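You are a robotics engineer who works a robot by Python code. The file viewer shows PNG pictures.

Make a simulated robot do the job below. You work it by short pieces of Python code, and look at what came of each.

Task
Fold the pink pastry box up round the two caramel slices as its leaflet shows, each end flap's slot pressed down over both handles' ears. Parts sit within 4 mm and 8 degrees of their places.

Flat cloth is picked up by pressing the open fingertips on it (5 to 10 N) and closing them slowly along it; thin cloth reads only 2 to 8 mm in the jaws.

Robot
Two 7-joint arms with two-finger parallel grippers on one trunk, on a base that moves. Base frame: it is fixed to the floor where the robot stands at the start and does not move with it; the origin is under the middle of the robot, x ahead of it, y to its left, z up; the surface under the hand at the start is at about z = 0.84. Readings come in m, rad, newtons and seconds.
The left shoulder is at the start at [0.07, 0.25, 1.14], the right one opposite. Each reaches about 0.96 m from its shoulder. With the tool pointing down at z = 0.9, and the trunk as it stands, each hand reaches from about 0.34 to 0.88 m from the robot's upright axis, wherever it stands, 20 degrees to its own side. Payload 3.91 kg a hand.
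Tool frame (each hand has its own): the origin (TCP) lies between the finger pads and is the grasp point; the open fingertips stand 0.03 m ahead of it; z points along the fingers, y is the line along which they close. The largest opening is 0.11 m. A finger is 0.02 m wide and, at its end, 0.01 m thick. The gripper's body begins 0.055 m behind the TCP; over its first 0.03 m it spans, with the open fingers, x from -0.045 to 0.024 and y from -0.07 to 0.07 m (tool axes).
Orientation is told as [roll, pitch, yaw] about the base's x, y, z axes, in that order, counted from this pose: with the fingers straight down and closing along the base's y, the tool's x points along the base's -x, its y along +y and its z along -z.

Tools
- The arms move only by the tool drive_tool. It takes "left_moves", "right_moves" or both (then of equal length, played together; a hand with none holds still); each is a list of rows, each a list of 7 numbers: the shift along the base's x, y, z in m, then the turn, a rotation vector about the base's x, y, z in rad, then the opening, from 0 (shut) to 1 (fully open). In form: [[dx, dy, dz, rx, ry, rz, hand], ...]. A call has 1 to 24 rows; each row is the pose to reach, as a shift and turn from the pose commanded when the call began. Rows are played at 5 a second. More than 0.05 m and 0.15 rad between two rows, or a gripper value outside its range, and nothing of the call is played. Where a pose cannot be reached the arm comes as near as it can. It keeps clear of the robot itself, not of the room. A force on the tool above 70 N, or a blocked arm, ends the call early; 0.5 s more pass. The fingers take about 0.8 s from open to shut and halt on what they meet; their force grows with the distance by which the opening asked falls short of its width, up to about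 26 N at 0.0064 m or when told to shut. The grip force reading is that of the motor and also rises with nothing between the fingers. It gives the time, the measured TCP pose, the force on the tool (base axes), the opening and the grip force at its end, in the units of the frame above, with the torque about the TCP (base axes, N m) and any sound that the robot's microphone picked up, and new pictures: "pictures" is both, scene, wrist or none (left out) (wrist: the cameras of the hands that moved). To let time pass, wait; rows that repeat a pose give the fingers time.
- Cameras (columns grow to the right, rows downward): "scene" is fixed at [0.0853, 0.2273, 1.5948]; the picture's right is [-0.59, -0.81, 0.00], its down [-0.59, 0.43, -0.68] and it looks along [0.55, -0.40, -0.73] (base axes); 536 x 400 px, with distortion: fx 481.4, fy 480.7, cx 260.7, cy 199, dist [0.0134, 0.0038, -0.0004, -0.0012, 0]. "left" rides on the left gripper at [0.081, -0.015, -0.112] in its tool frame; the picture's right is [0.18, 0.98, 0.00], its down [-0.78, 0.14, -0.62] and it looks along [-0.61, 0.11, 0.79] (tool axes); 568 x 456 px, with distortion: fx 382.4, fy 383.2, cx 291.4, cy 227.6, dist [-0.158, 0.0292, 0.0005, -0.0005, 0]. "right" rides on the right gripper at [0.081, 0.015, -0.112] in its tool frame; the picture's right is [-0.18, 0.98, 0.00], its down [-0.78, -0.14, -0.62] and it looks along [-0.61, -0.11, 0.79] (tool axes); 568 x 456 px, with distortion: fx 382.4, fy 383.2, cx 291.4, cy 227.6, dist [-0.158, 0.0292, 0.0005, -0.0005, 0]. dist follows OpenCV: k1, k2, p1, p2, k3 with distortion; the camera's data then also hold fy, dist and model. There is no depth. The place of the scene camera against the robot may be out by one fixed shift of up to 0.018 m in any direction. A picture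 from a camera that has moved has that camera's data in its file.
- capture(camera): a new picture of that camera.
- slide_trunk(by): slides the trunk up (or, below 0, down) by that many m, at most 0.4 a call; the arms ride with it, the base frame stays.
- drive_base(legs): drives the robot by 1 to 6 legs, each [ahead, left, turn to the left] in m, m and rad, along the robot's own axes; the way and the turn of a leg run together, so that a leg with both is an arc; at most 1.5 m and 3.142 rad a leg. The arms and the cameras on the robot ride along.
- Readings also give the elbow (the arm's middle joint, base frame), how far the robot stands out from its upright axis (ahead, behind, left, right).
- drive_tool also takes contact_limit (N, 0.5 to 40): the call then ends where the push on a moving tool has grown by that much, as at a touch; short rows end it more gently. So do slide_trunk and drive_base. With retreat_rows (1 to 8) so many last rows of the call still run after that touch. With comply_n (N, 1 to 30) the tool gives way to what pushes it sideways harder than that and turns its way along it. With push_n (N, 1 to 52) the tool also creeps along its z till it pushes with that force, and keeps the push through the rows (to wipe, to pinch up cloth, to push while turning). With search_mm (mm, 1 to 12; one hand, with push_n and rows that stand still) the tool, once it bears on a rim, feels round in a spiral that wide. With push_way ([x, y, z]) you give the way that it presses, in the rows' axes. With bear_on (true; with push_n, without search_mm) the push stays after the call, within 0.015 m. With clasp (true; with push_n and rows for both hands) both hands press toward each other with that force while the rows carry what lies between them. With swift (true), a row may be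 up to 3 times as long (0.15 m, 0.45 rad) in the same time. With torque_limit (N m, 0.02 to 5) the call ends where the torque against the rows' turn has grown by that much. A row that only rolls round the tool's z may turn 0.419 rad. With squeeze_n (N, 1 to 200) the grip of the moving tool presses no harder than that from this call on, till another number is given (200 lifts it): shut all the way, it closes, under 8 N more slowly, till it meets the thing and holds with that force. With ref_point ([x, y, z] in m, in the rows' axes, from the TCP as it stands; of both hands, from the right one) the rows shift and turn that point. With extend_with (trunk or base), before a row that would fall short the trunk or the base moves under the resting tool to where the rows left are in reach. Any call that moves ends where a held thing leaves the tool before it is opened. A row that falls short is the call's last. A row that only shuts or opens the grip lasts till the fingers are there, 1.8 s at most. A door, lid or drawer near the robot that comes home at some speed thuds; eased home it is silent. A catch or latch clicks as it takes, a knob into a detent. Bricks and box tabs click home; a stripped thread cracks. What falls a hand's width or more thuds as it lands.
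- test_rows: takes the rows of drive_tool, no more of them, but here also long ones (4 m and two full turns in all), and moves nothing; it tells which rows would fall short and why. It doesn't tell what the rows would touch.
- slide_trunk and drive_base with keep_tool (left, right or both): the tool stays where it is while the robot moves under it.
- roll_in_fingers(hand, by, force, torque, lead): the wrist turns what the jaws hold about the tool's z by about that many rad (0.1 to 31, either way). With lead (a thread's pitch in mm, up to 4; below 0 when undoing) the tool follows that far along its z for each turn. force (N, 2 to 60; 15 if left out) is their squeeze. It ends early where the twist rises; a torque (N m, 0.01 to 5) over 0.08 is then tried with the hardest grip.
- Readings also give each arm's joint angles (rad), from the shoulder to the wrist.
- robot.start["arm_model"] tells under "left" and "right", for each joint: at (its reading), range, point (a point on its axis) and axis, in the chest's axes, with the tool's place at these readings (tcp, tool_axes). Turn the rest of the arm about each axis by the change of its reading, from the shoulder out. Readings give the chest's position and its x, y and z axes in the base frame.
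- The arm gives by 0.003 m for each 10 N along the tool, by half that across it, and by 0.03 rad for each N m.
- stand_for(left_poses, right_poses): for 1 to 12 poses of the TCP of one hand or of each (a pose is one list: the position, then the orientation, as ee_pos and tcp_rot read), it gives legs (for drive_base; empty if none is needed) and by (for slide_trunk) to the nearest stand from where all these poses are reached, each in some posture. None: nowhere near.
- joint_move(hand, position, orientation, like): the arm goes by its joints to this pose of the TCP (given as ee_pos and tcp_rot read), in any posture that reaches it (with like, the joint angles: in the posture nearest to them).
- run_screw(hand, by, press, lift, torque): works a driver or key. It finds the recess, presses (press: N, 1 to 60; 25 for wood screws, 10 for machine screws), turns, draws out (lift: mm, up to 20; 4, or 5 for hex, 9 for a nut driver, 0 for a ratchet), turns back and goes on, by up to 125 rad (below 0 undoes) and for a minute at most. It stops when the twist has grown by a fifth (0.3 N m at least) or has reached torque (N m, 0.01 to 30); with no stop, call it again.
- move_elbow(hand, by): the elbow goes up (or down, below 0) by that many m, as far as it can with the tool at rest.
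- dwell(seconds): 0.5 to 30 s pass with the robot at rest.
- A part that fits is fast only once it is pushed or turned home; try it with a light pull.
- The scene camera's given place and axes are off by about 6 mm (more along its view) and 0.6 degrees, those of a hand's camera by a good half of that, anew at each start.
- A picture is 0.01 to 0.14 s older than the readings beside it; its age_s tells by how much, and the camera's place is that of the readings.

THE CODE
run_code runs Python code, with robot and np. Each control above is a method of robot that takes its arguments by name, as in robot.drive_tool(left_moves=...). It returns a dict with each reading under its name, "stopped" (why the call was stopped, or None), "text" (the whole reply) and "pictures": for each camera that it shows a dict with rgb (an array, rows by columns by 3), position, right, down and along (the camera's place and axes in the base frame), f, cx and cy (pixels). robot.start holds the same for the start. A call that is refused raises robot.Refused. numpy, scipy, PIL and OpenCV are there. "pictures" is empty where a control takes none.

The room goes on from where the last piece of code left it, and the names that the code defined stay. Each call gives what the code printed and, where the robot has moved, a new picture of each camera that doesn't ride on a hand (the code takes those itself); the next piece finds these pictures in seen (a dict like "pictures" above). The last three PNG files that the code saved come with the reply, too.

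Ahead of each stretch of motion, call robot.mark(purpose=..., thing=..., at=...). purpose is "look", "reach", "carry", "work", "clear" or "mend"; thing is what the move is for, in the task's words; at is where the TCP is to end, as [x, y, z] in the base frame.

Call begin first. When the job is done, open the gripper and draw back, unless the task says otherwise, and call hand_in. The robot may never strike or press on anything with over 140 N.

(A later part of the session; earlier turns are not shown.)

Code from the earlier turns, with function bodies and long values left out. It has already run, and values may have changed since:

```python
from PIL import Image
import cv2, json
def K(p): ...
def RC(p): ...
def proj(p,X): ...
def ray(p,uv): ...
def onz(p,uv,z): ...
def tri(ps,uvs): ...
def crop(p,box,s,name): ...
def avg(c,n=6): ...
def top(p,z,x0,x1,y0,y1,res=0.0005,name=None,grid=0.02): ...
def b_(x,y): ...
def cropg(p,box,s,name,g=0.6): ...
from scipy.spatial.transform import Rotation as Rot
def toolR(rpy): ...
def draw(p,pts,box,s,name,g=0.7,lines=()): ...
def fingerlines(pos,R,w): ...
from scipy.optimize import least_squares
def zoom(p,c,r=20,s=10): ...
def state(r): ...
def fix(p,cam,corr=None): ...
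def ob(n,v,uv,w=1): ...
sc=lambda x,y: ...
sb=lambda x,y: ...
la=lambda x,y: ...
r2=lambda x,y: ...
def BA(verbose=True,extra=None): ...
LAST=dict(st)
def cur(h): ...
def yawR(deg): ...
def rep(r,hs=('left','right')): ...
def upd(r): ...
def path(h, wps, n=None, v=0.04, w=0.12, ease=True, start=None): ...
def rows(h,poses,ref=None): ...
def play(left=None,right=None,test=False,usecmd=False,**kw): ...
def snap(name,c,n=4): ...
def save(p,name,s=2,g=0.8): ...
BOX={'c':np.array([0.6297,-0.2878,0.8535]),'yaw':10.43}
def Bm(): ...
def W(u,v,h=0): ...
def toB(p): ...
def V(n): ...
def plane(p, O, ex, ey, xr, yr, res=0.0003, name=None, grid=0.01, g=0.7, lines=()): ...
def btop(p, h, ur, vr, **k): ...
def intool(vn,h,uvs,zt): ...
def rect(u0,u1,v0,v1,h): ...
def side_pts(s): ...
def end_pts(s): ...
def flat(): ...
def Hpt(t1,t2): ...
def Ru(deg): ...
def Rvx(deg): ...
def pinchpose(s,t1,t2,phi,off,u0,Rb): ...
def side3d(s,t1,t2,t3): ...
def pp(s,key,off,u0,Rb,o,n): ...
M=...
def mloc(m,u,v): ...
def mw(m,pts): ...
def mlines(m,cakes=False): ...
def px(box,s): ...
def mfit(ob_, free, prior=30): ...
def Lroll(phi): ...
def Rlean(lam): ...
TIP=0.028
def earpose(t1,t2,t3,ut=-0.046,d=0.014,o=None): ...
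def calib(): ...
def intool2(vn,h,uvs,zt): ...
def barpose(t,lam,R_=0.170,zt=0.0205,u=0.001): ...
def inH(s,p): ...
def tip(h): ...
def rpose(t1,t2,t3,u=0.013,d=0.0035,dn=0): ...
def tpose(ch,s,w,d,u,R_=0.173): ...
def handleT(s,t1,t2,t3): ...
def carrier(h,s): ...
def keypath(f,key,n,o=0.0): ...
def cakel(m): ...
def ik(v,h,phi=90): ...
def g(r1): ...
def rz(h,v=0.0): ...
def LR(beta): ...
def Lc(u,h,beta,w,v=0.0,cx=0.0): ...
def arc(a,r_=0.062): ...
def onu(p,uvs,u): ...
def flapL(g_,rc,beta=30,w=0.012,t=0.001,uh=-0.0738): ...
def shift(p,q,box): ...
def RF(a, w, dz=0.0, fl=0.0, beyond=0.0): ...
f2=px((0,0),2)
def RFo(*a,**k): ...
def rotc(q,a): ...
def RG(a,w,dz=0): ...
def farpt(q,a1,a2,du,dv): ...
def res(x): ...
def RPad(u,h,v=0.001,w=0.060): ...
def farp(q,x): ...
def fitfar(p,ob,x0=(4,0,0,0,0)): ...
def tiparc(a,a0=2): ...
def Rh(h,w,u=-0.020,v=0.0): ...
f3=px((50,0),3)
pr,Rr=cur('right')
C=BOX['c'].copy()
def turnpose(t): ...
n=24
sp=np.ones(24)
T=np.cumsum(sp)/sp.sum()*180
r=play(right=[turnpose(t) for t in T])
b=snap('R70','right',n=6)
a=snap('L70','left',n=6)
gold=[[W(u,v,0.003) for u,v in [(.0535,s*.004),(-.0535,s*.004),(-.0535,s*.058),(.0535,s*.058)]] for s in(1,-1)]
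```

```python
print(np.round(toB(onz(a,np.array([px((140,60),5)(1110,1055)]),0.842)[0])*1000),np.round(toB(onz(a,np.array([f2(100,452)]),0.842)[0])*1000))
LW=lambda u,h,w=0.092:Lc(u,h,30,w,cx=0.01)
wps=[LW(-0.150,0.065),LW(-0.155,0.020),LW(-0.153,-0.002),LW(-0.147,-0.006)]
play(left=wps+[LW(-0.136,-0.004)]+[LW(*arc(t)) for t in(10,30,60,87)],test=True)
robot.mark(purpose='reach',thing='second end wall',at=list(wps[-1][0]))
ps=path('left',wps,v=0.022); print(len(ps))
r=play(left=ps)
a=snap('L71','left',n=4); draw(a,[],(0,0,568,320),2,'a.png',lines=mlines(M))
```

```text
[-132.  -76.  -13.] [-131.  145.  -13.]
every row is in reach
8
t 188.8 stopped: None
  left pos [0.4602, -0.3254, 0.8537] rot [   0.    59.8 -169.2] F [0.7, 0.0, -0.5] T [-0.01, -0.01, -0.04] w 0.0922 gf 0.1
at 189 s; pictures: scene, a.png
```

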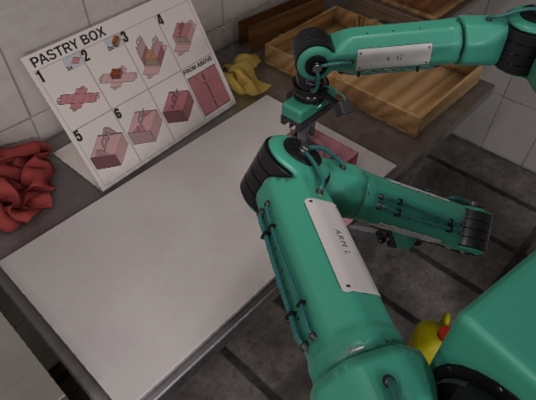

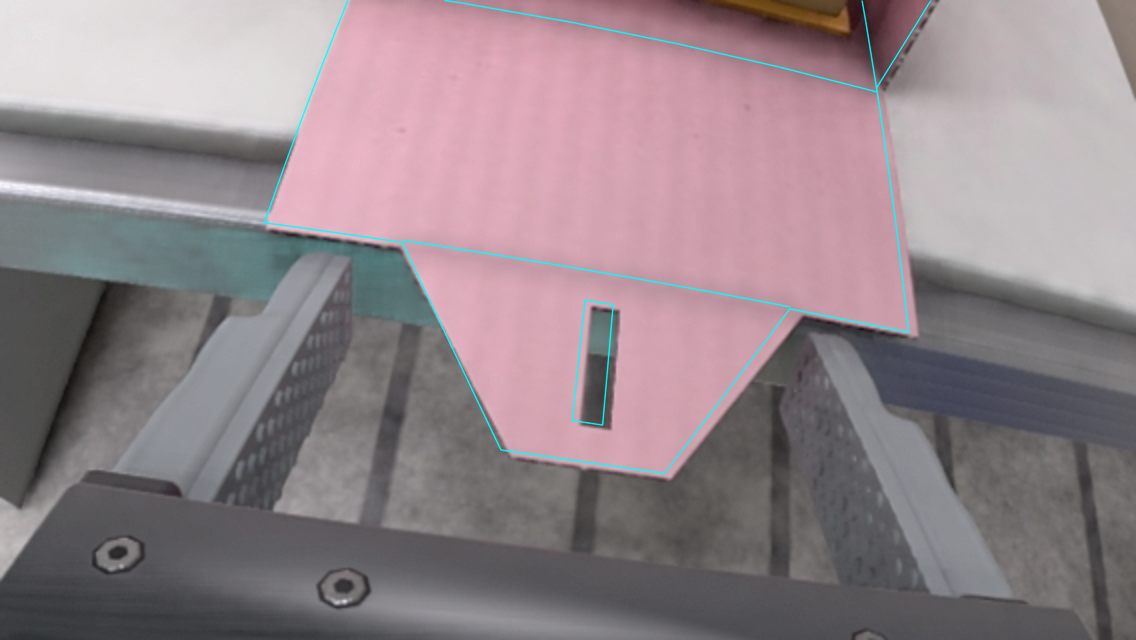

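```python
LW=lambda u,h,w=0.092:Lc(u,h,30,w,v=-0.001,cx=0.01)
robot.mark(purpose='work',thing='second end wall',at=list(LW(*arc(87.5))[0]))
ps=[LW(-0.142,-0.005),LW(-0.137,-0.002)]+[LW(*arc(t)) for t in(5,12,21,31,41,51,61,70,77,82,85,87)]
r=play(left=ps); rep(r,['right'])
print(toB(tip('left'))*1000)
a=snap('L72','left',n=6); b=snap('R72','right',n=4)
draw(a,[],(0,0,568,320),2,'a.png',lines=mlines(dict(M,n1=87,n2=0))); draw(b,[],(0,0,568,330),2,'c.png')
```

```text
t 191.9 stopped: None
  left pos [0.5305, -0.314, 0.9216] rot [   0.    59.8 -169.2] F [-1.1, 0.4, -0.2] T [0.02, 0.0, 0.0] w 0.0922 gf 0.1
t 191.9 stopped: None
  right pos [0.652, -0.2896, 0.9531] rot [ 0.1 -0.6 10.9] F [1.2, 0.6, 1.4] T [0.02, -0.01, 0.0] w 0.0026 gf 26.2
[-80.42224996  -1.29430019  53.02253521]
at 192 s; pictures: scene, a.png, c.png
```

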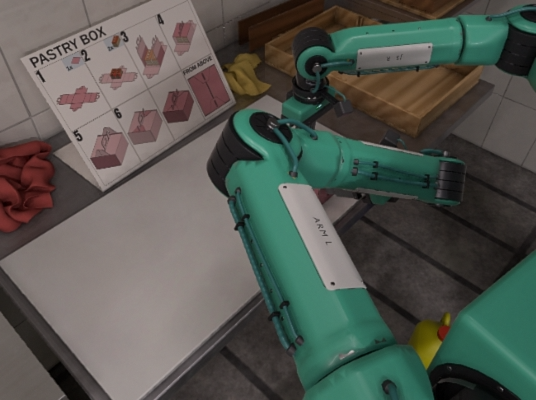

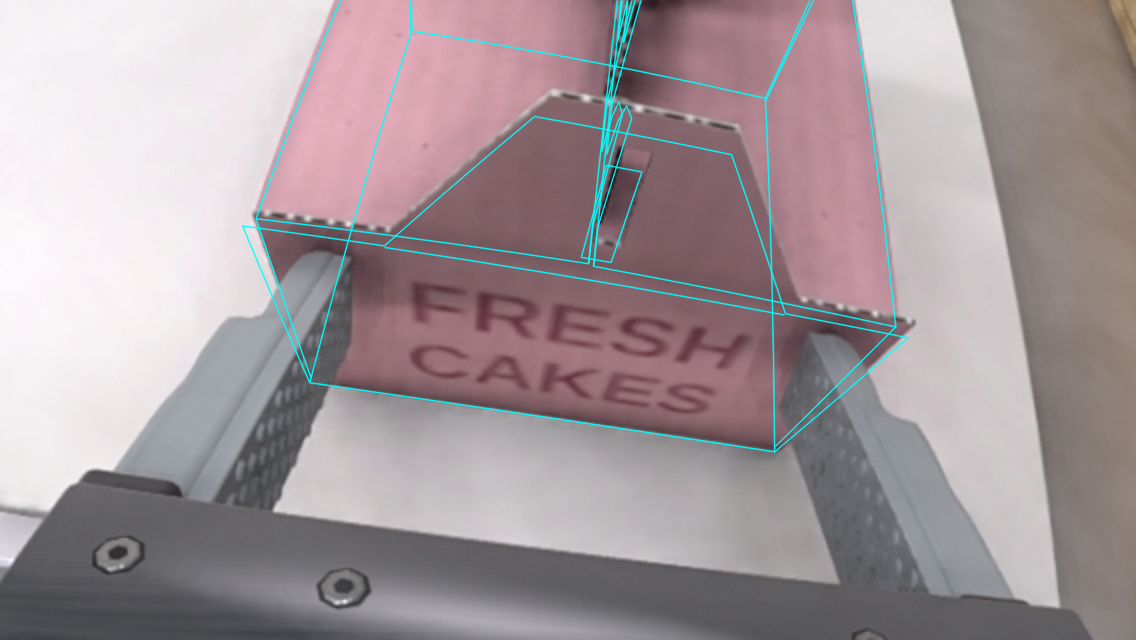

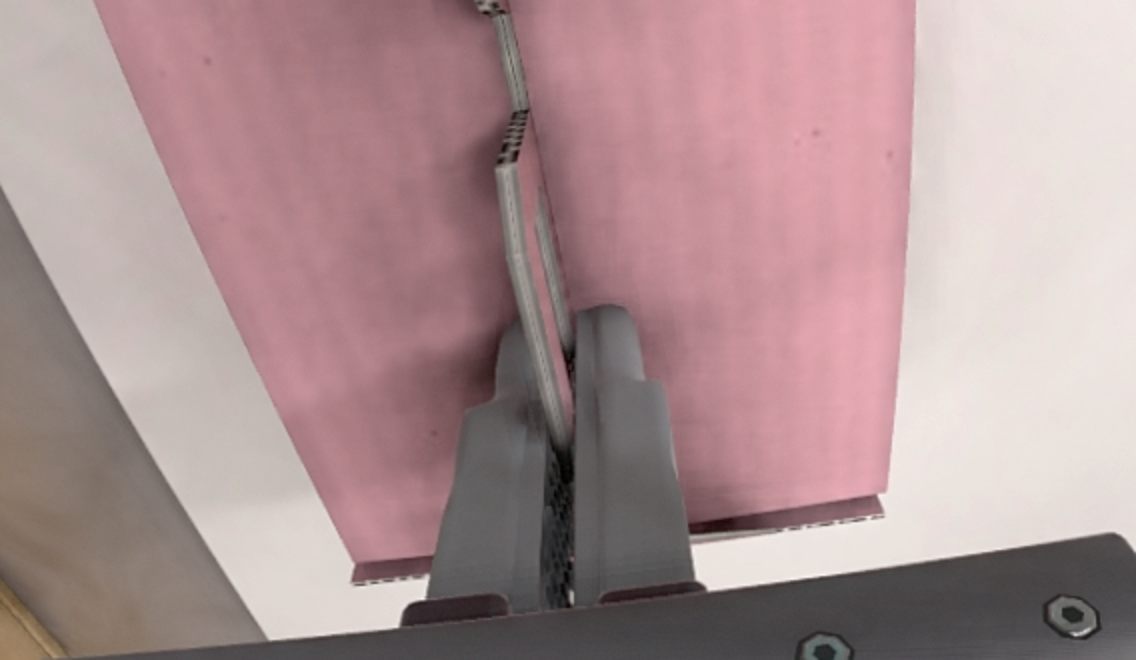

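```python
draw(a,[],(260,0,390,140),7,'a.png')
def onplane_u(p,uv,u):
    d=ray(p,np.array([uv]))[0]@Bm(); o=toB(p['position']); return o+d*(u-o[0])/d[0]
for nm,uv,u in [('wallL',(255,215),-0.0725),('wallR',(914,323),-0.0725),('tipL',(551,92),-0.0725),('tipR',(739,128),-0.0725),('lidL',(257,211),-0.069),('lidR',(896,317),-0.069)]:
    print(nm,np.round(onplane_u(a,f2(*uv),u)*1000,1))
a70=V('L70'); f5=px((140,60),5)
for nm,uv,u in [('lidL',(116,158),-0.0705),('lidR',(1252,354),-0.0705),('seam',(703,240),-0.0705),('earfoot',(708,174),-0.061)]:
    print(nm,np.round(onplane_u(a70,f5(*uv),u)*1000,1))
```

```text
wallL [-72.5  64.6  71.7]
wallR [-72.5 -67.4  73.2]
tipL [-72.5  12.7 111.9]
tipR [-72.5 -15.7 112.2]
lidL [-69.   65.9  68.4]
lidR [-69.  -65.7  69.3]
lidL [-70.5  67.   68.4]
lidR [-70.5 -65.   68.3]
seam [-70.5   0.7  70.1]
earfoot [-61.    1.1  70.4]
at 192 s; pictures: a.png
```

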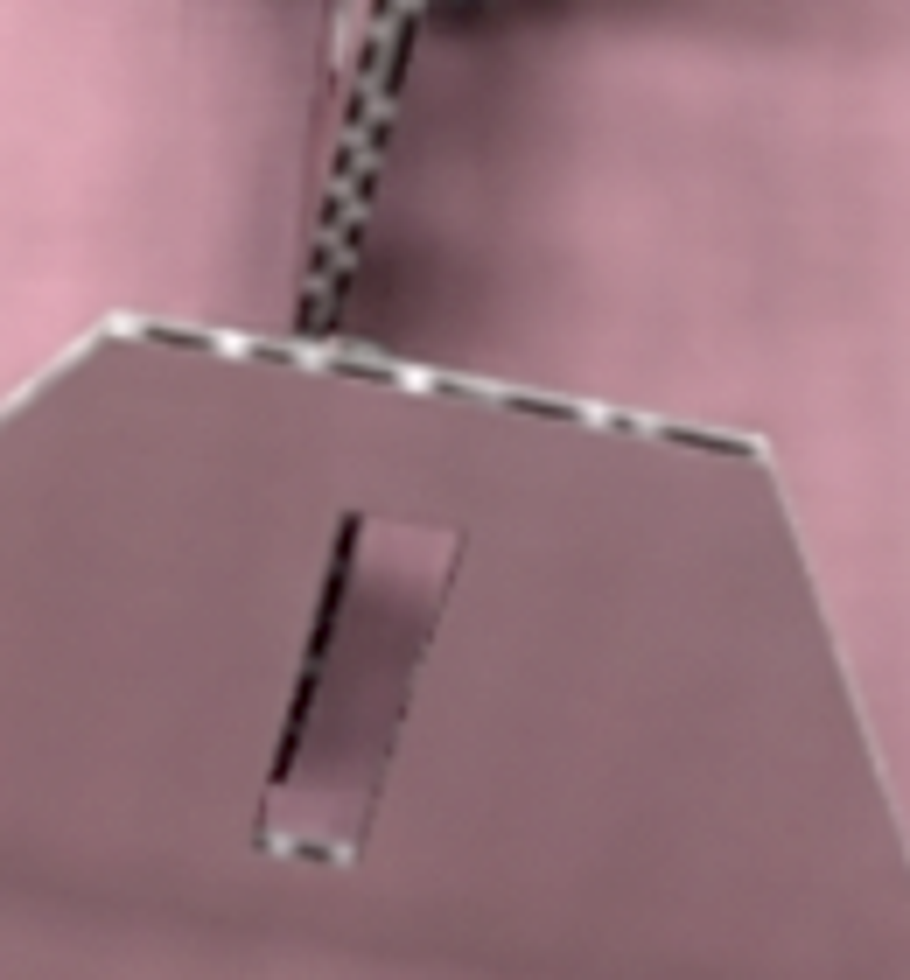

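```python
print('ear tip',np.round(onplane_u(a,np.array([310.6,49.5]),-0.0605)*1000,1))
pr,Rr=cur('right'); Vv=Bm()[:,1]; U=Bm()[:,0]
t0=tip('right')
def Rshift(dv,roll,dz=0):
    R=Ru(roll)@Rr; return t0+Vv*dv+[0,0,dz]-R[:,2]*TIP,R,0
VL=-0.0014
def fl(g,rc,**k):
    p,R,o=flapL(g,rc,**k); return p+Vv*VL,R,o
LW=lambda u,h,w:Lc(u,h,30,w,v=VL,cx=0.01)
robot.mark(purpose='work',thing='second end flap',at=list(fl(15,0.012)[0]))
L=[LW(-0.0757,0.062,0.070),LW(-0.0757,0.063,0.045),LW(-0.0757,0.065,0.022),LW(-0.0755,0.070,0.012),LW(-0.0753,0.078,0.012),LW(-0.0750,0.086,0.012),fl(5,0.010),fl(12,0.011)]
Rr_=[Rshift(-0.0012*k,1.2*k) for k in(0.25,0.5,0.75,1)]
r=play(left=L,right=Rr_)
a=snap('L73','left',n=6); b=snap('R73','right',n=4)
draw(a,[],(100,50,480,320),4,'a.png'); draw(b,[],(0,0,568,330),2,'c.png')
```

```text
ear tip [-60.5   0.9 102.3]
t 194.0 stopped: None
  left pos [0.5347, -0.3128, 0.9527] rot [ 1.000e-01  6.030e+01 -1.696e+02] F [-0.2, 0.2, 1.7] T [0.02, -0.03, 0.04] w 0.0478 gf 0.3
  right pos [0.6534, -0.2912, 0.9532] rot [ 1.3 -0.4 10.9] F [1.1, -1.0, -0.3] T [-0.02, -0.11, 0.05] w 0.0026 gf 26.3
at 194 s; pictures: scene, a.png, c.png
```

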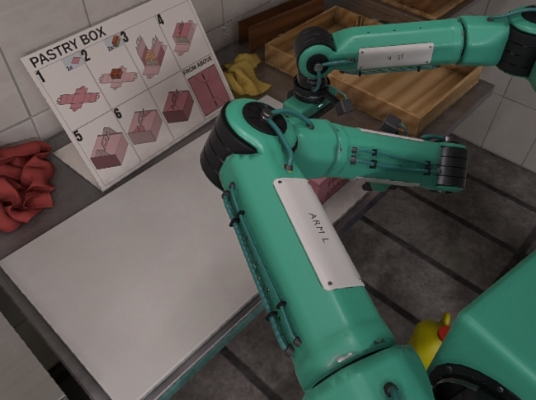

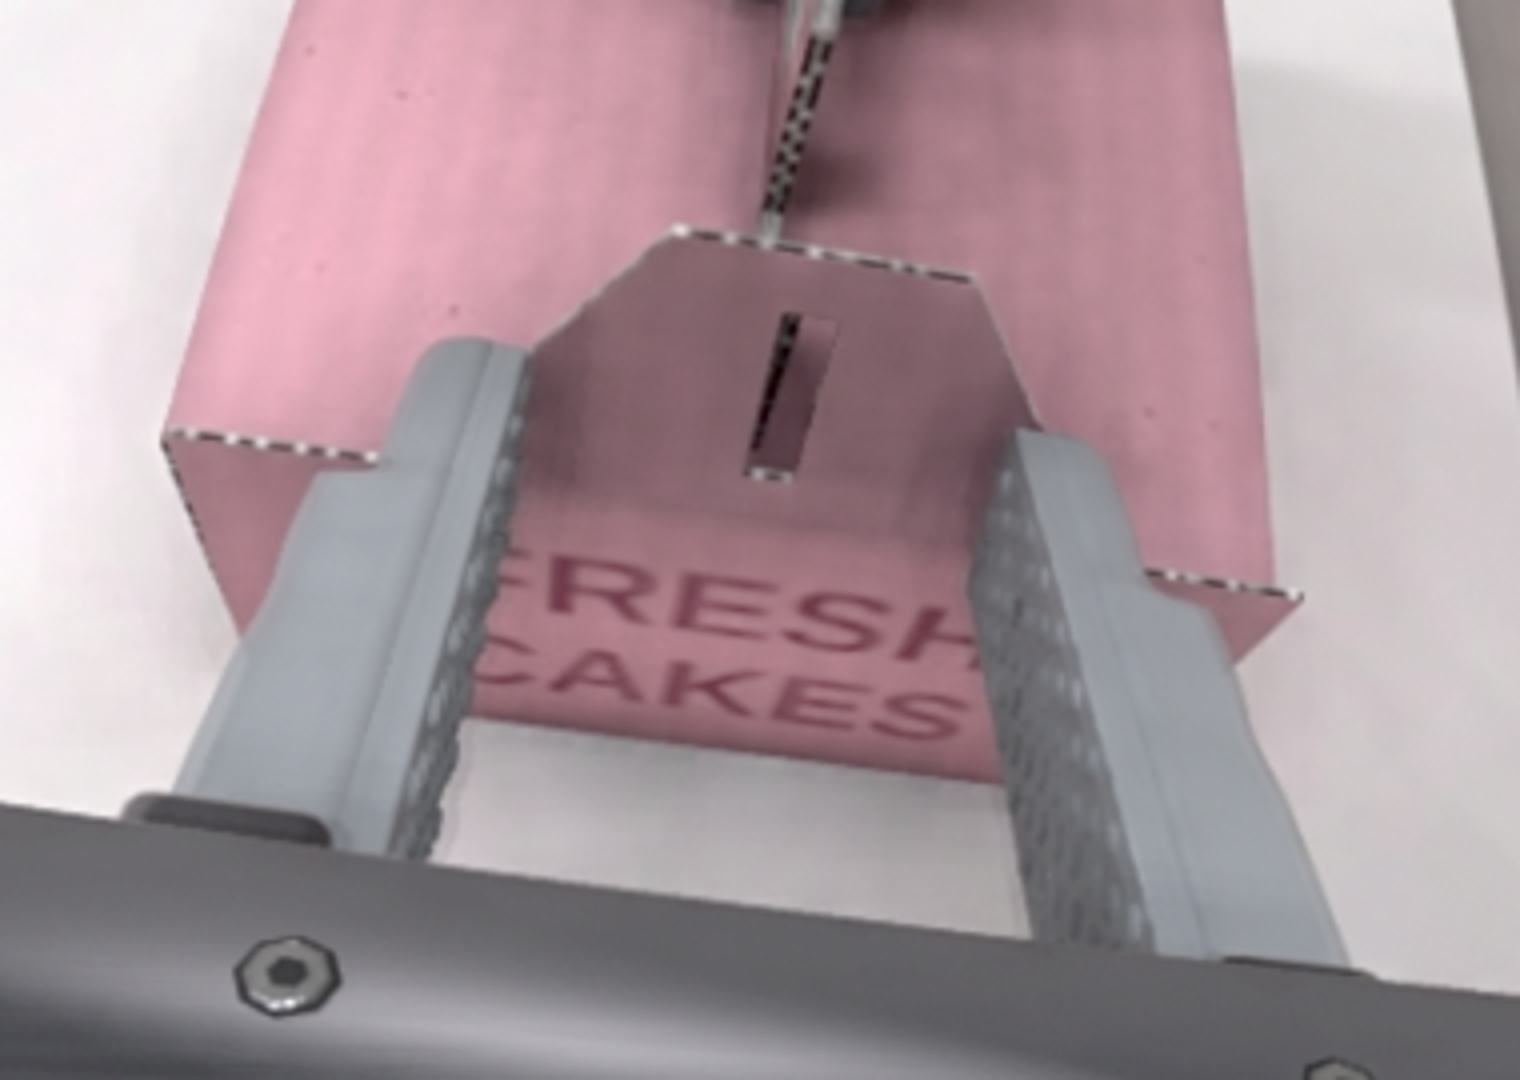

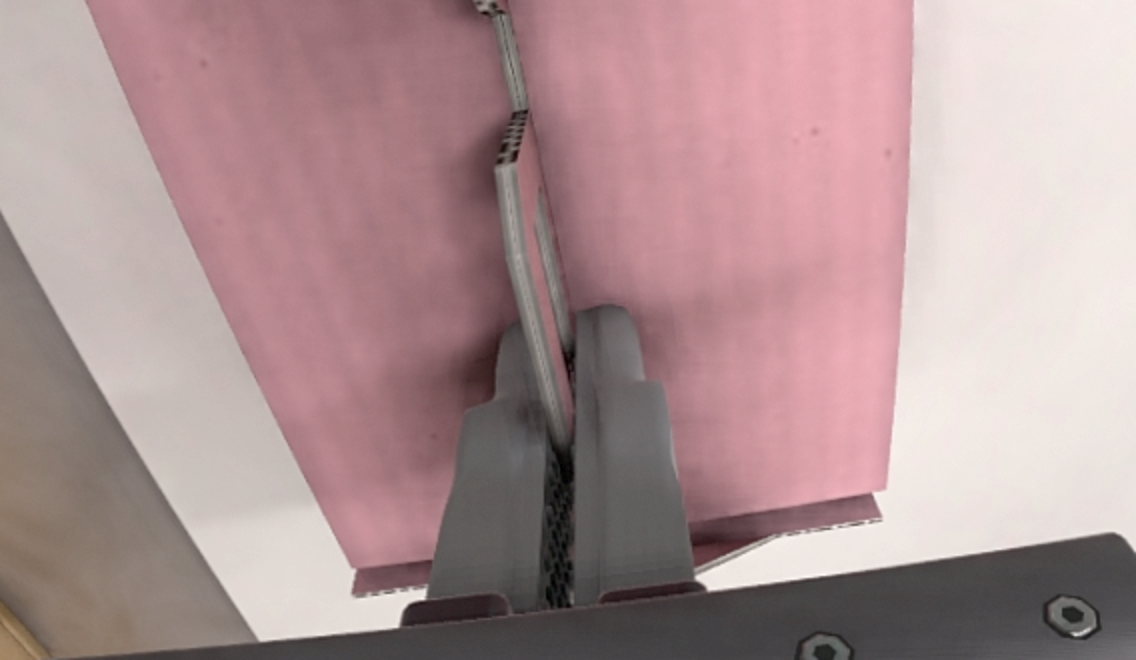

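```python
a=snap('L74','left',n=10); print(LAST['left_grip_width'])
draw(a,[],(265,95,345,185),12,'a.png')
```

```text
0.0478
at 195 s; pictures: a.png
```

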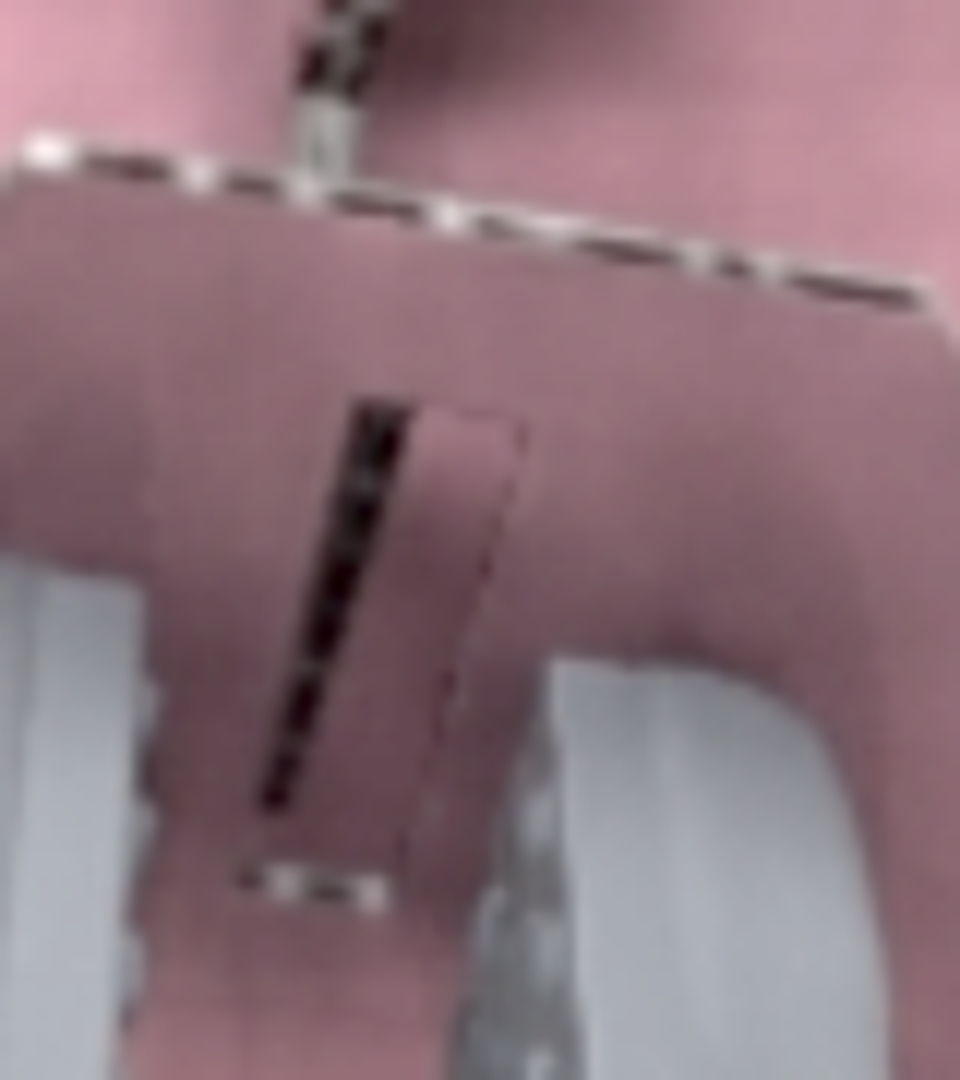

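```python
f12=px((265,95),12)
mfit([(a,(-183.5,14.5),f12(30,145)),(a,(-183.5,-14.5),f12(935,298)),(a,(-144,66),px((100,50),4)(165,436)),(a,(-144,-66),px((100,50),4)(1302,597))],['n1','n2'],prior=300) if False else None
sl=onplane_u(a,f12(354,398),-0.0705); sr=onplane_u(a,f12(527,424),-0.0705); print(sl*1000,sr*1000)
sl2=onplane_u(a,f12(238,875),-0.0728); sr2=onplane_u(a,f12(395,900),-0.0728); print(sl2*1000,sr2*1000)
print('ear right edge',onplane_u(a,f12(412,410),-0.061)*1000,onplane_u(a,f12(288,810),-0.061)*1000, 'strip',onplane_u(a,f12(326,100),-0.028)*1000)
```

```text
[-70.5          0.79493346 105.36758937] [-70.5         -4.65447331 105.53188399]
[-72.8          0.64747407  80.0897227 ] [-72.8         -5.06121511  80.06449988]
ear right edge [-61.          -2.51694828  92.8087308 ] [-61.          -2.21693614  66.18939315] strip [-28.          -0.3689339   69.61328505]
at 195 s; pictures: none, as the robot has not moved
```

```python
b=snap('R74','right',n=8); c=snap('S74','scene',n=6)
ims=[]
for nm in['R69','R70','R72','R73','R74']:
    im=draw(V(nm),[],(160,225,460,310),4,None); cv2.putText(im,nm,(5,20),0,0.6,(255,255,0),2); ims.append(im)
Image.fromarray(np.vstack(ims[1:])).save('c.png')
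draw(c,[],(270,100,400,220),7,'b.png')
draw(a,[],(150,0,450,120),4,'a.png')
```

```text
at 195 s; pictures: c.png, b.png, a.png
```

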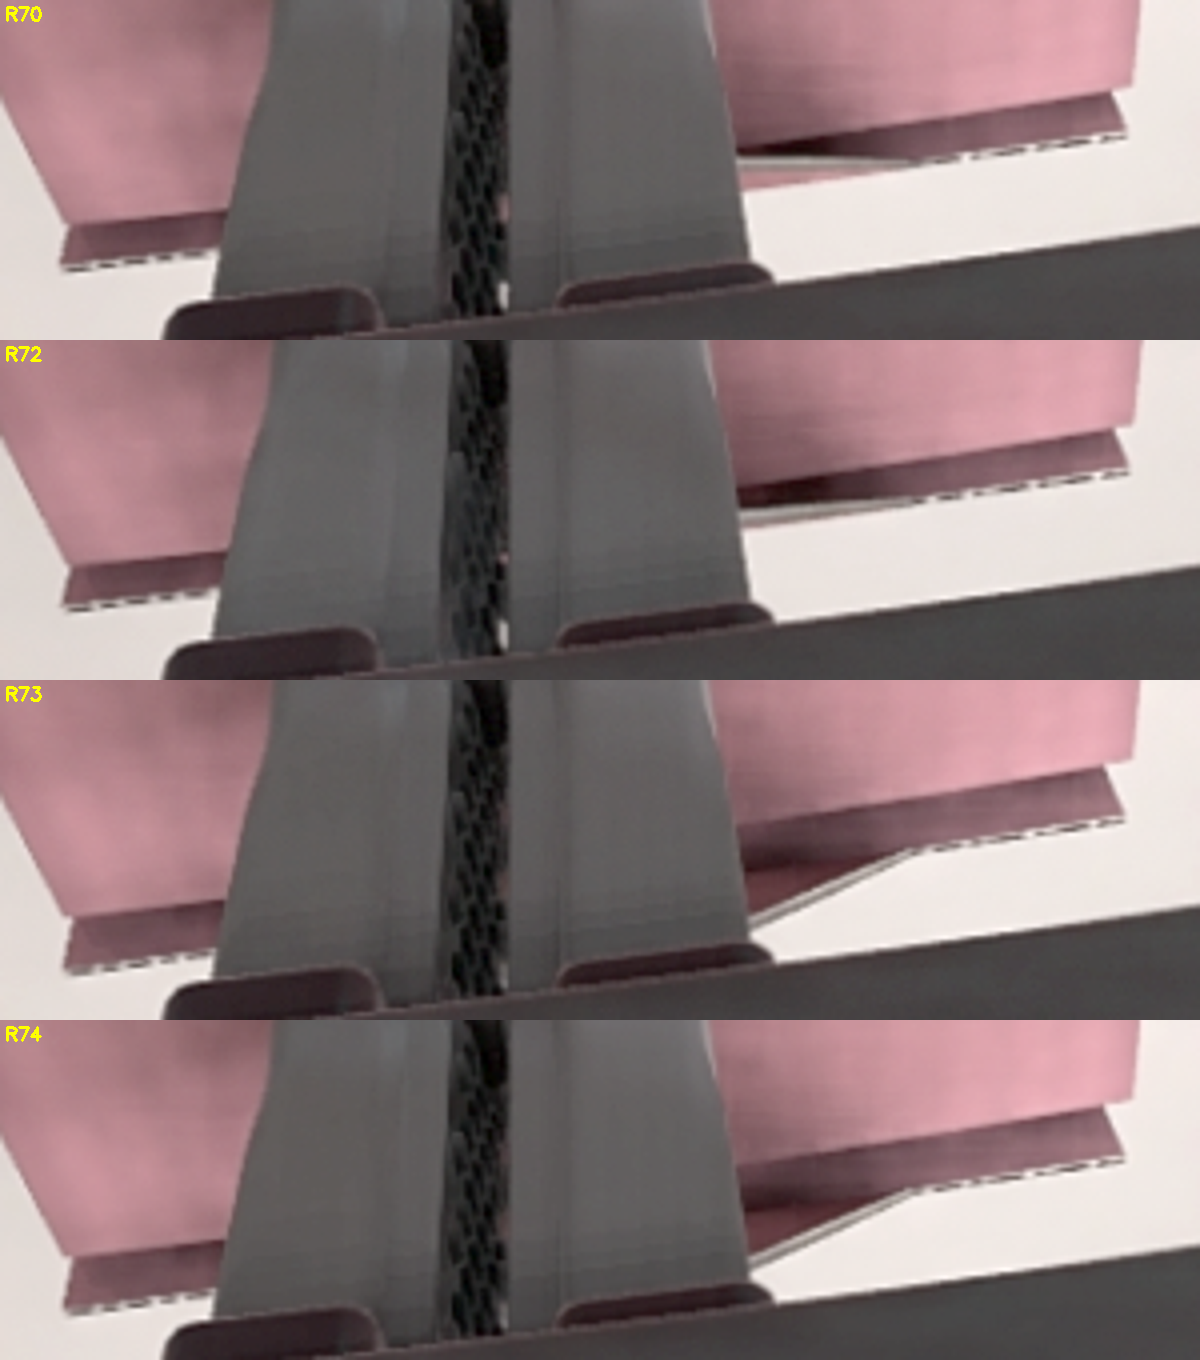

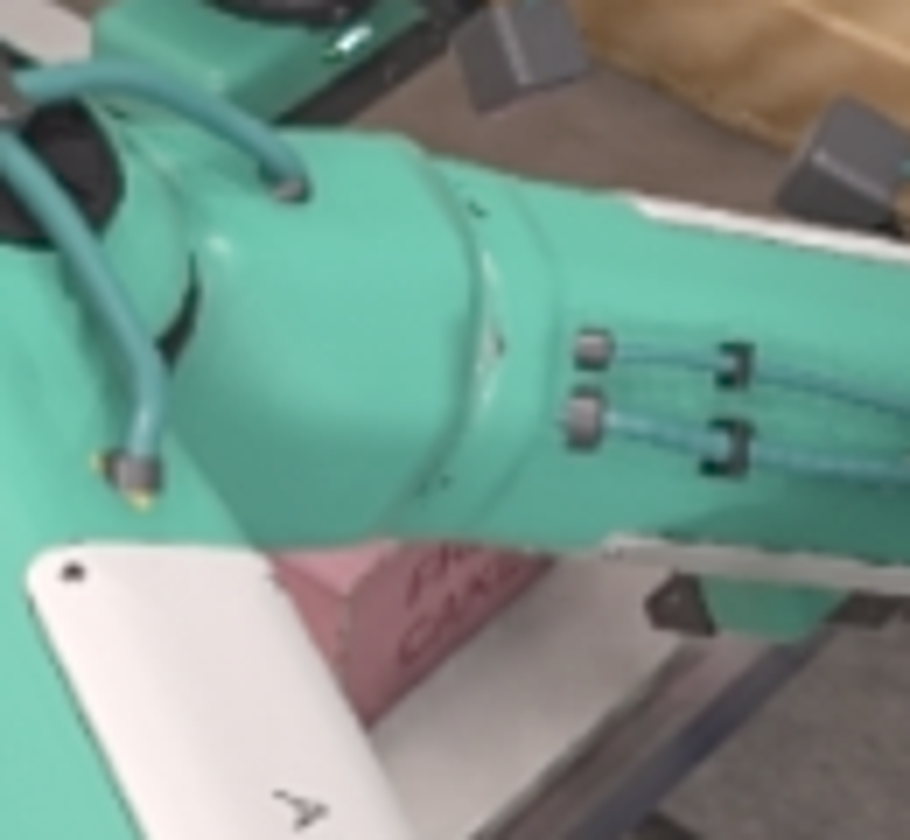

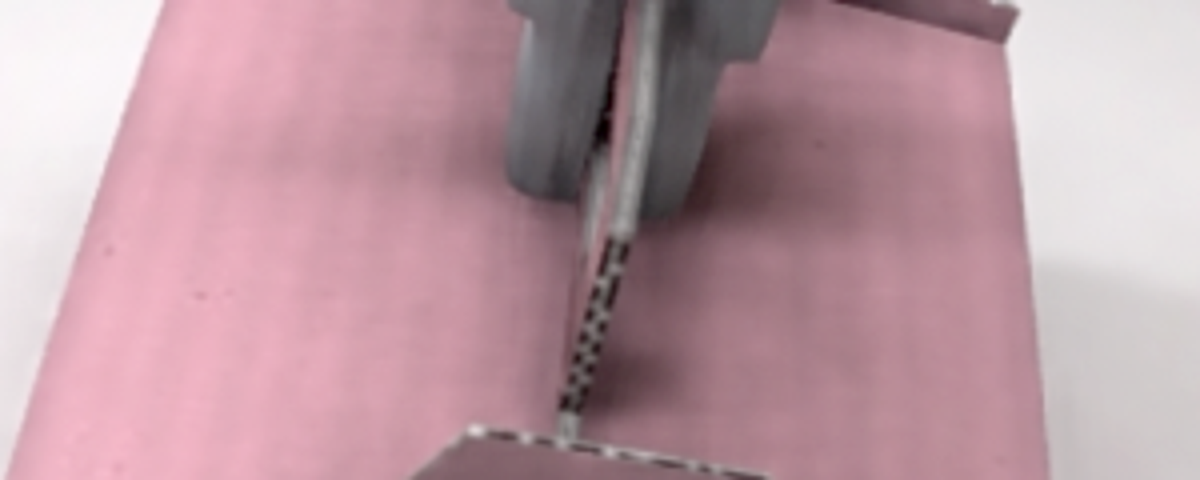

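```python
f4=px((160,225),4)
for i,nm in enumerate(['R70','R72','R73','R74']):
    p=V(nm)
    obs_={'R70':[(1127,136),(62,270),(922,162),(740,160),(1131,86),(66,224)],'R72':[(1129,472-340),(63,608-340),(925,500-340),(742,516-340),(1133,425-340),(68,566-340)],
          'R73':[(1125,819-680),(65,972-680),(920,851-680),(750,925-680),(1132,758-680),(70,915-680)],'R74':[(1125,1159-1020),(65,1312-1020),(920,1191-1020),(750,1265-1020),(1132,1098-1020),(70,1255-1020)]}[nm]
    def res(x):
        m=dict(M,f1=x[0],f2=x[1]); d=Bm()@np.array([x[3],x[4],0])/1000
        q=[(144,66),(144,-66),(144,40),(144+x[2],40-x[2]*25.5/39.5),(70.5,134),(70.5,-134)]
        return np.concatenate([proj(p,mw(m,[np.array(qq)/1000])+d)[0]-f4(*uv) for qq,uv in zip(q,obs_)])
    s=least_squares(res,[87,45,25,0,0]); print(nm,np.round(s.x,1),np.round(np.abs(s.fun).max(),1))
```

```text
R70 [87.9 51.6 33.8  0.1 -0.2] 2.8
R72 [88.3 48.  34.2  0.1 -0. ] 2.9
R73 [86.5 41.4 35.4  0.1  0.2] 2.8
R74 [86.5 41.4 35.4  0.1  0.2] 2.8
at 195 s; pictures: none, as the robot has not moved
```

```python
pr,Rr=cur('right'); t0=tip('right'); VL=-0.002
robot.mark(purpose='work',thing='second end flap',at=list(fl(60,0.020)[0]))
L=[fl(g,rc) for g,rc in[(12,0.011),(14,0.012),(18,0.013),(24,0.015),(32,0.017),(41,0.019),(50,0.020)]]
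Rr_=[Rshift(-0.001*k,0.4*k) for k in(0.5,1)]
r=play(left=L,right=Rr_,contact_limit=7)
print(toB(tip('left'))*1000)
a=snap('L75','left',n=6); b=snap('R75','right',n=4)
draw(a,[],(100,0,480,320),4,'a.png'); draw(b,[],(0,0,568,330),2,'c.png')
```

```text
t 197.3 stopped: None
  left pos [0.547, -0.3116, 0.9563] rot [  -0.2   59.9 -169.9] F [-4.1, -1.4, 0.2] T [-0.04, 0.08, 0.04] w 0.0123 gf 0.1
  right pos [0.6528, -0.2916, 0.9526] rot [ 1.7 -0.4 10.9] F [3.5, 1.2, 0.6] T [0.07, -0.19, -0.03] w 0.0026 gf 25.9
[-63.7486601   -2.18244977  87.7468093 ]
at 197 s; pictures: scene, a.png, c.png
```

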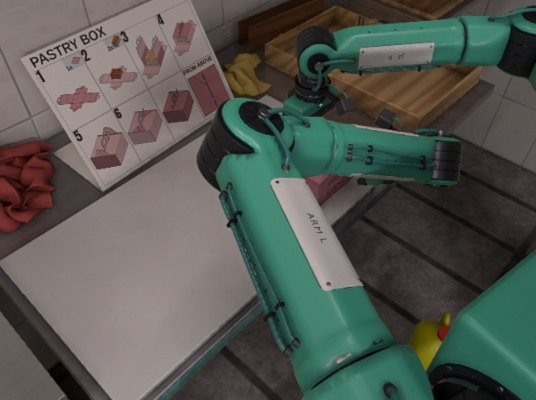

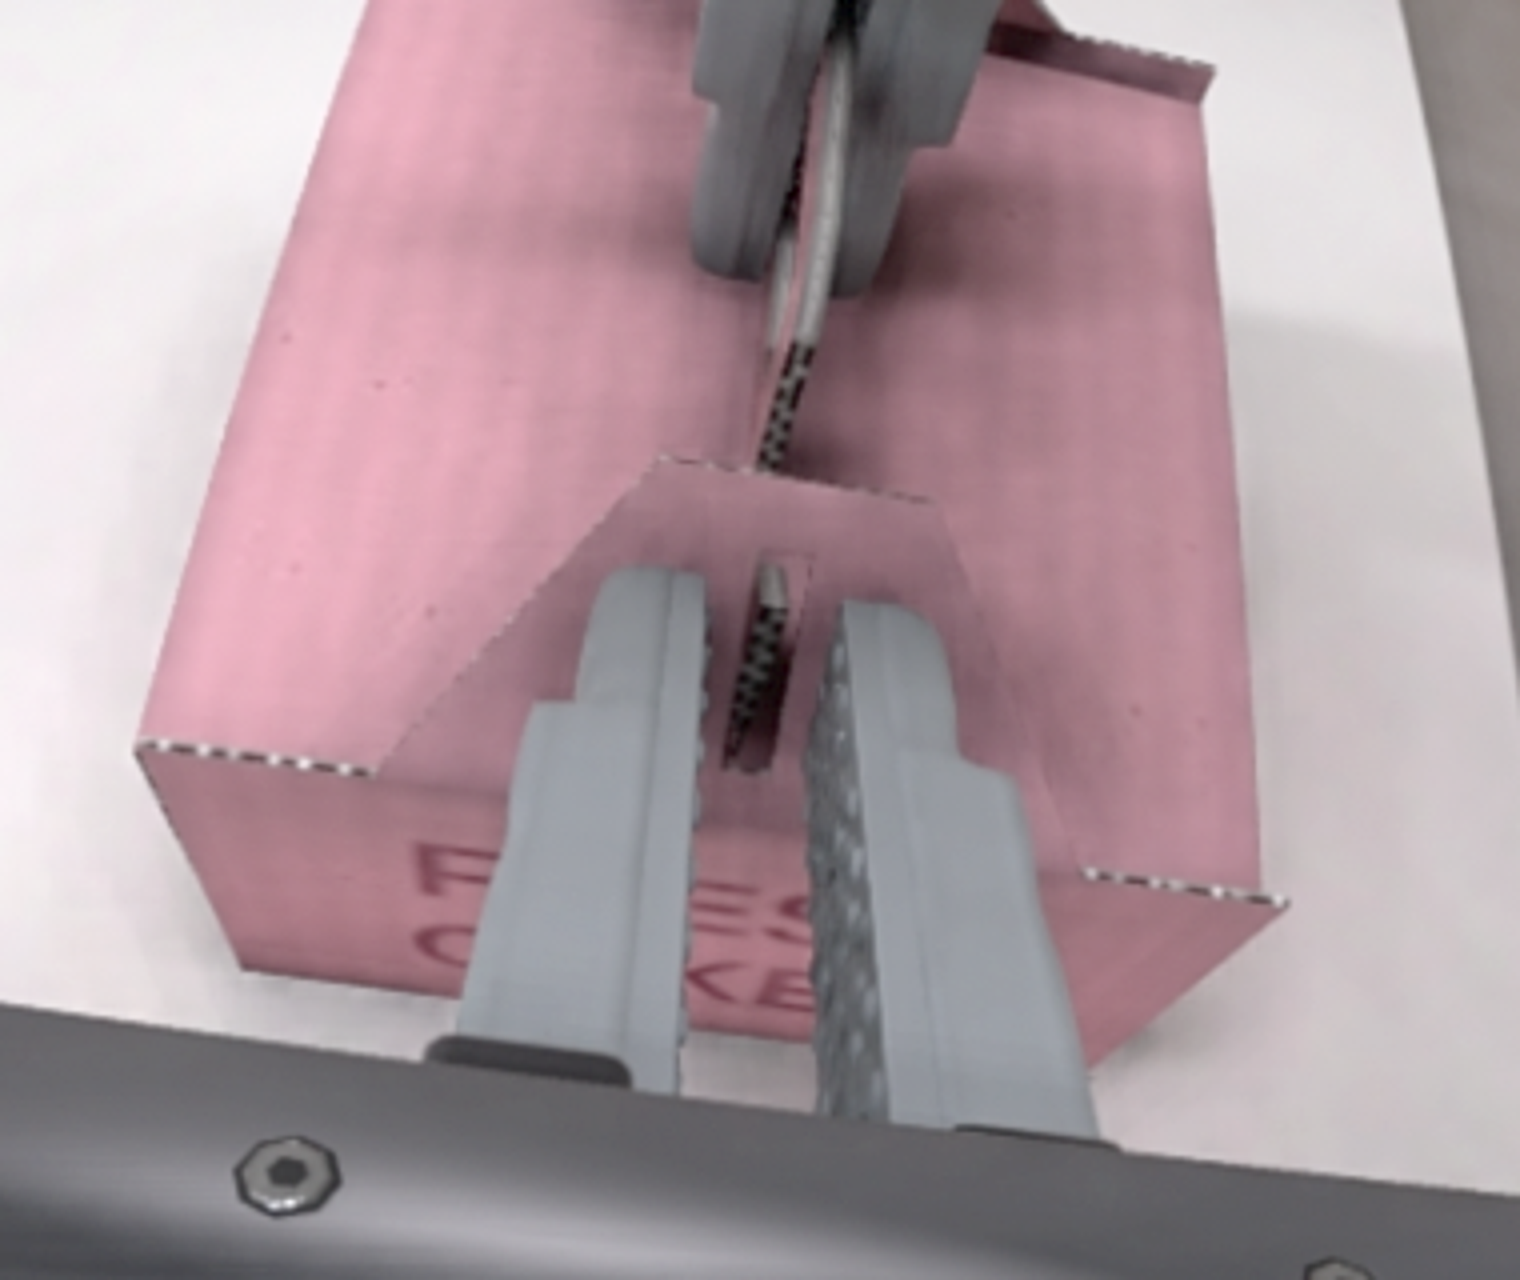

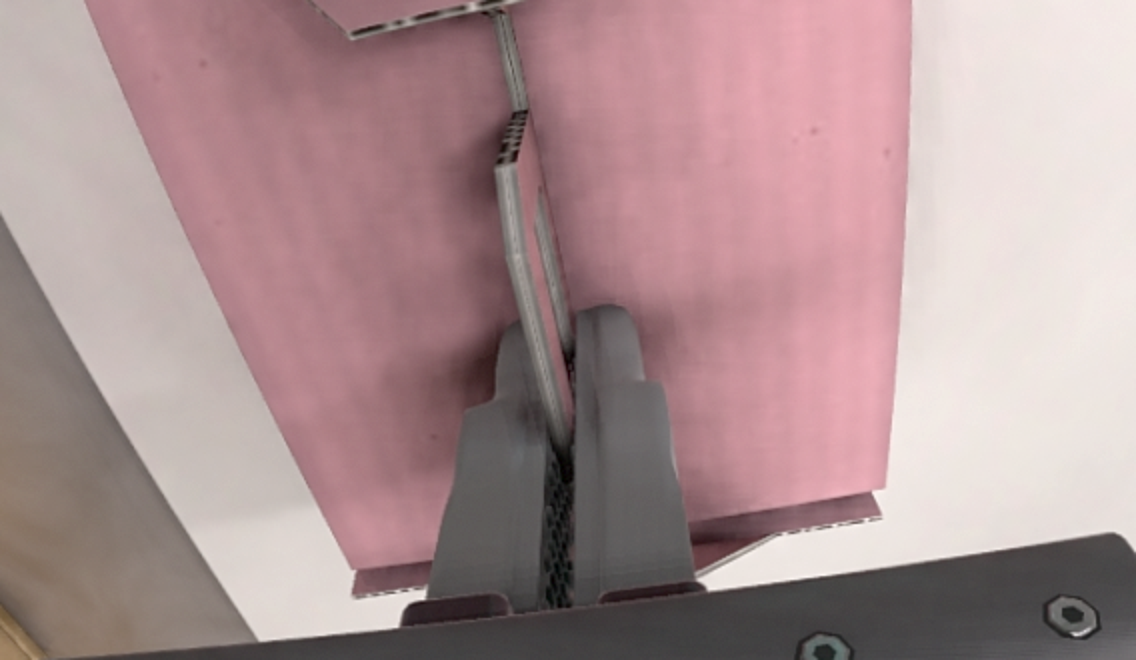

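```python
a=snap('L75','left',n=10)
draw(a,[],(255,105,345,205),11,'a.png',g=0.6)
f4a=px((100,0),4)
def res(x):
    m=dict(M,n1=x[0],n2=x[1]); d=Bm()@np.array([x[2],x[3],0])/1000
    q=[(-144,66),(-144,-66),(-183.5,14.5),(-183.5,-14.5),(-72,66)]
    return np.concatenate([proj(a,mw(m,[np.array(qq)/1000])+d)[0]-f4a(*uv) for qq,uv in zip(q,[(137,748),(1290,905),(660,458),(932,500),(243,970)])])
s=least_squares(res,[89,45,0,0]); print(np.round(s.x,1),np.round(s.fun,1))
```

```text
[90.5 42.1  0.  -4.3] [ 1.4 -0.3 -1.7  1.6 -0.8 -1.1  0.7  0.2  0.3  0.1]
at 197 s; pictures: a.png
```

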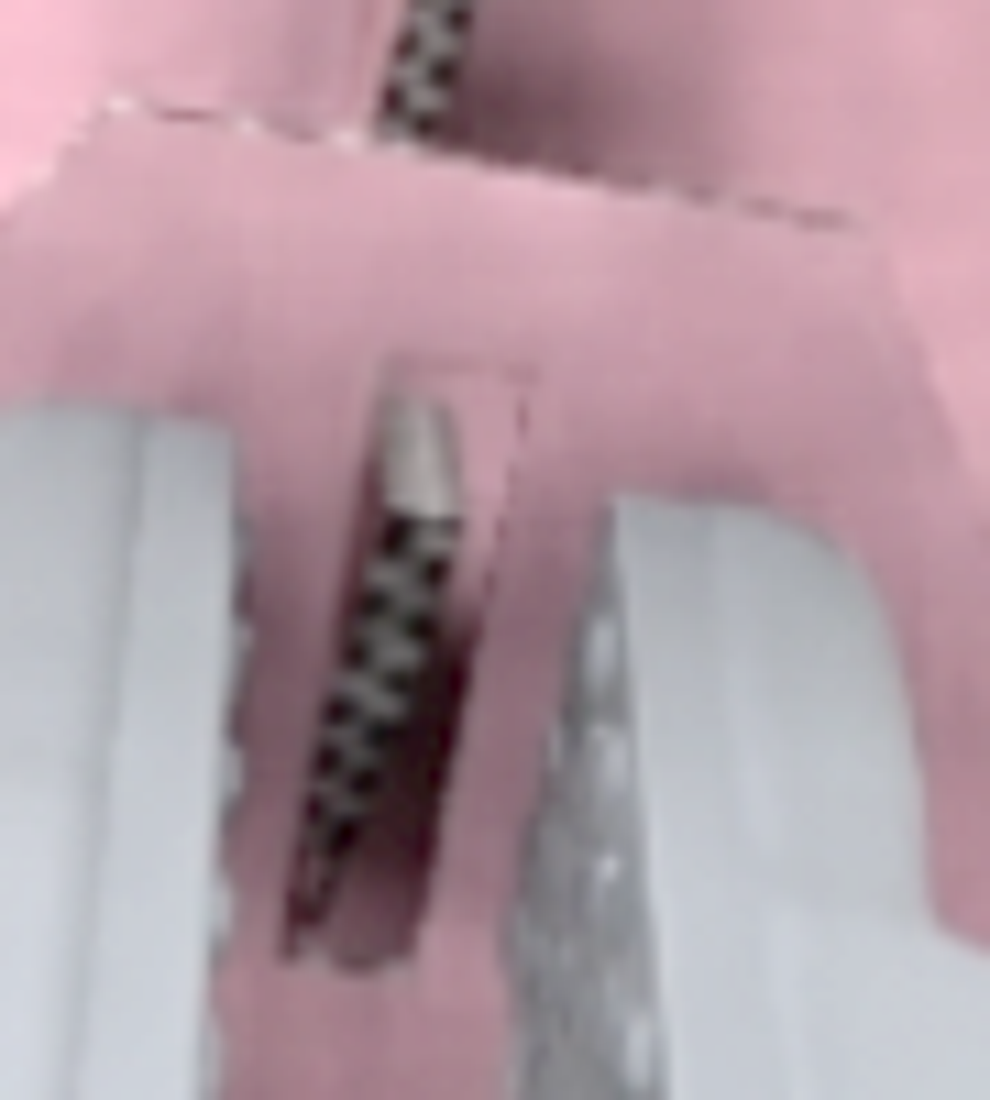

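```python
pr,Rr=cur('right'); t0=tip('right'); VL=-0.003
robot.mark(purpose='work',thing='second end flap',at=list(fl(90,0.024)[0]))
L=[fl(g,rc,t=0.0) for g,rc in[(54,0.020),(61,0.020),(69,0.020),(77,0.020),(84,0.020),(89,0.021),(91,0.022)]]
Rr_=[Rshift(-0.0013*k,-1.6*k) for k in(0,0.15,0.35,0.6,0.85,1)]
r=play(left=L,right=Rr_)
print(toB(tip('left'))*1000,toB(tip('right'))*1000)
a=snap('L76','left',n=6); b=snap('R76','right',n=6)
draw(a,[],(100,0,480,320),4,'a.png'); draw(b,[],(160,0,360,110),7,'c.png')
```

```text
t 199.0 stopped: None
  left pos [0.5623, -0.3101, 0.9514] rot [ 1.000e-01  6.020e+01 -1.689e+02] F [0.3, 1.3, 1.7] T [0.02, -0.04, 0.01] w 0.0123 gf 0.1
  right pos [0.6523, -0.2919, 0.9524] rot [ 0.  -0.5 10.9] F [-1.1, 0.1, -0.1] T [0.04, -0.23, 0.02] w 0.0026 gf 26.1
[-48.36479146  -3.20292535  82.96801763] [19.38467255 -2.09472118 69.900896  ]
at 199 s; pictures: scene, a.png, c.png
```

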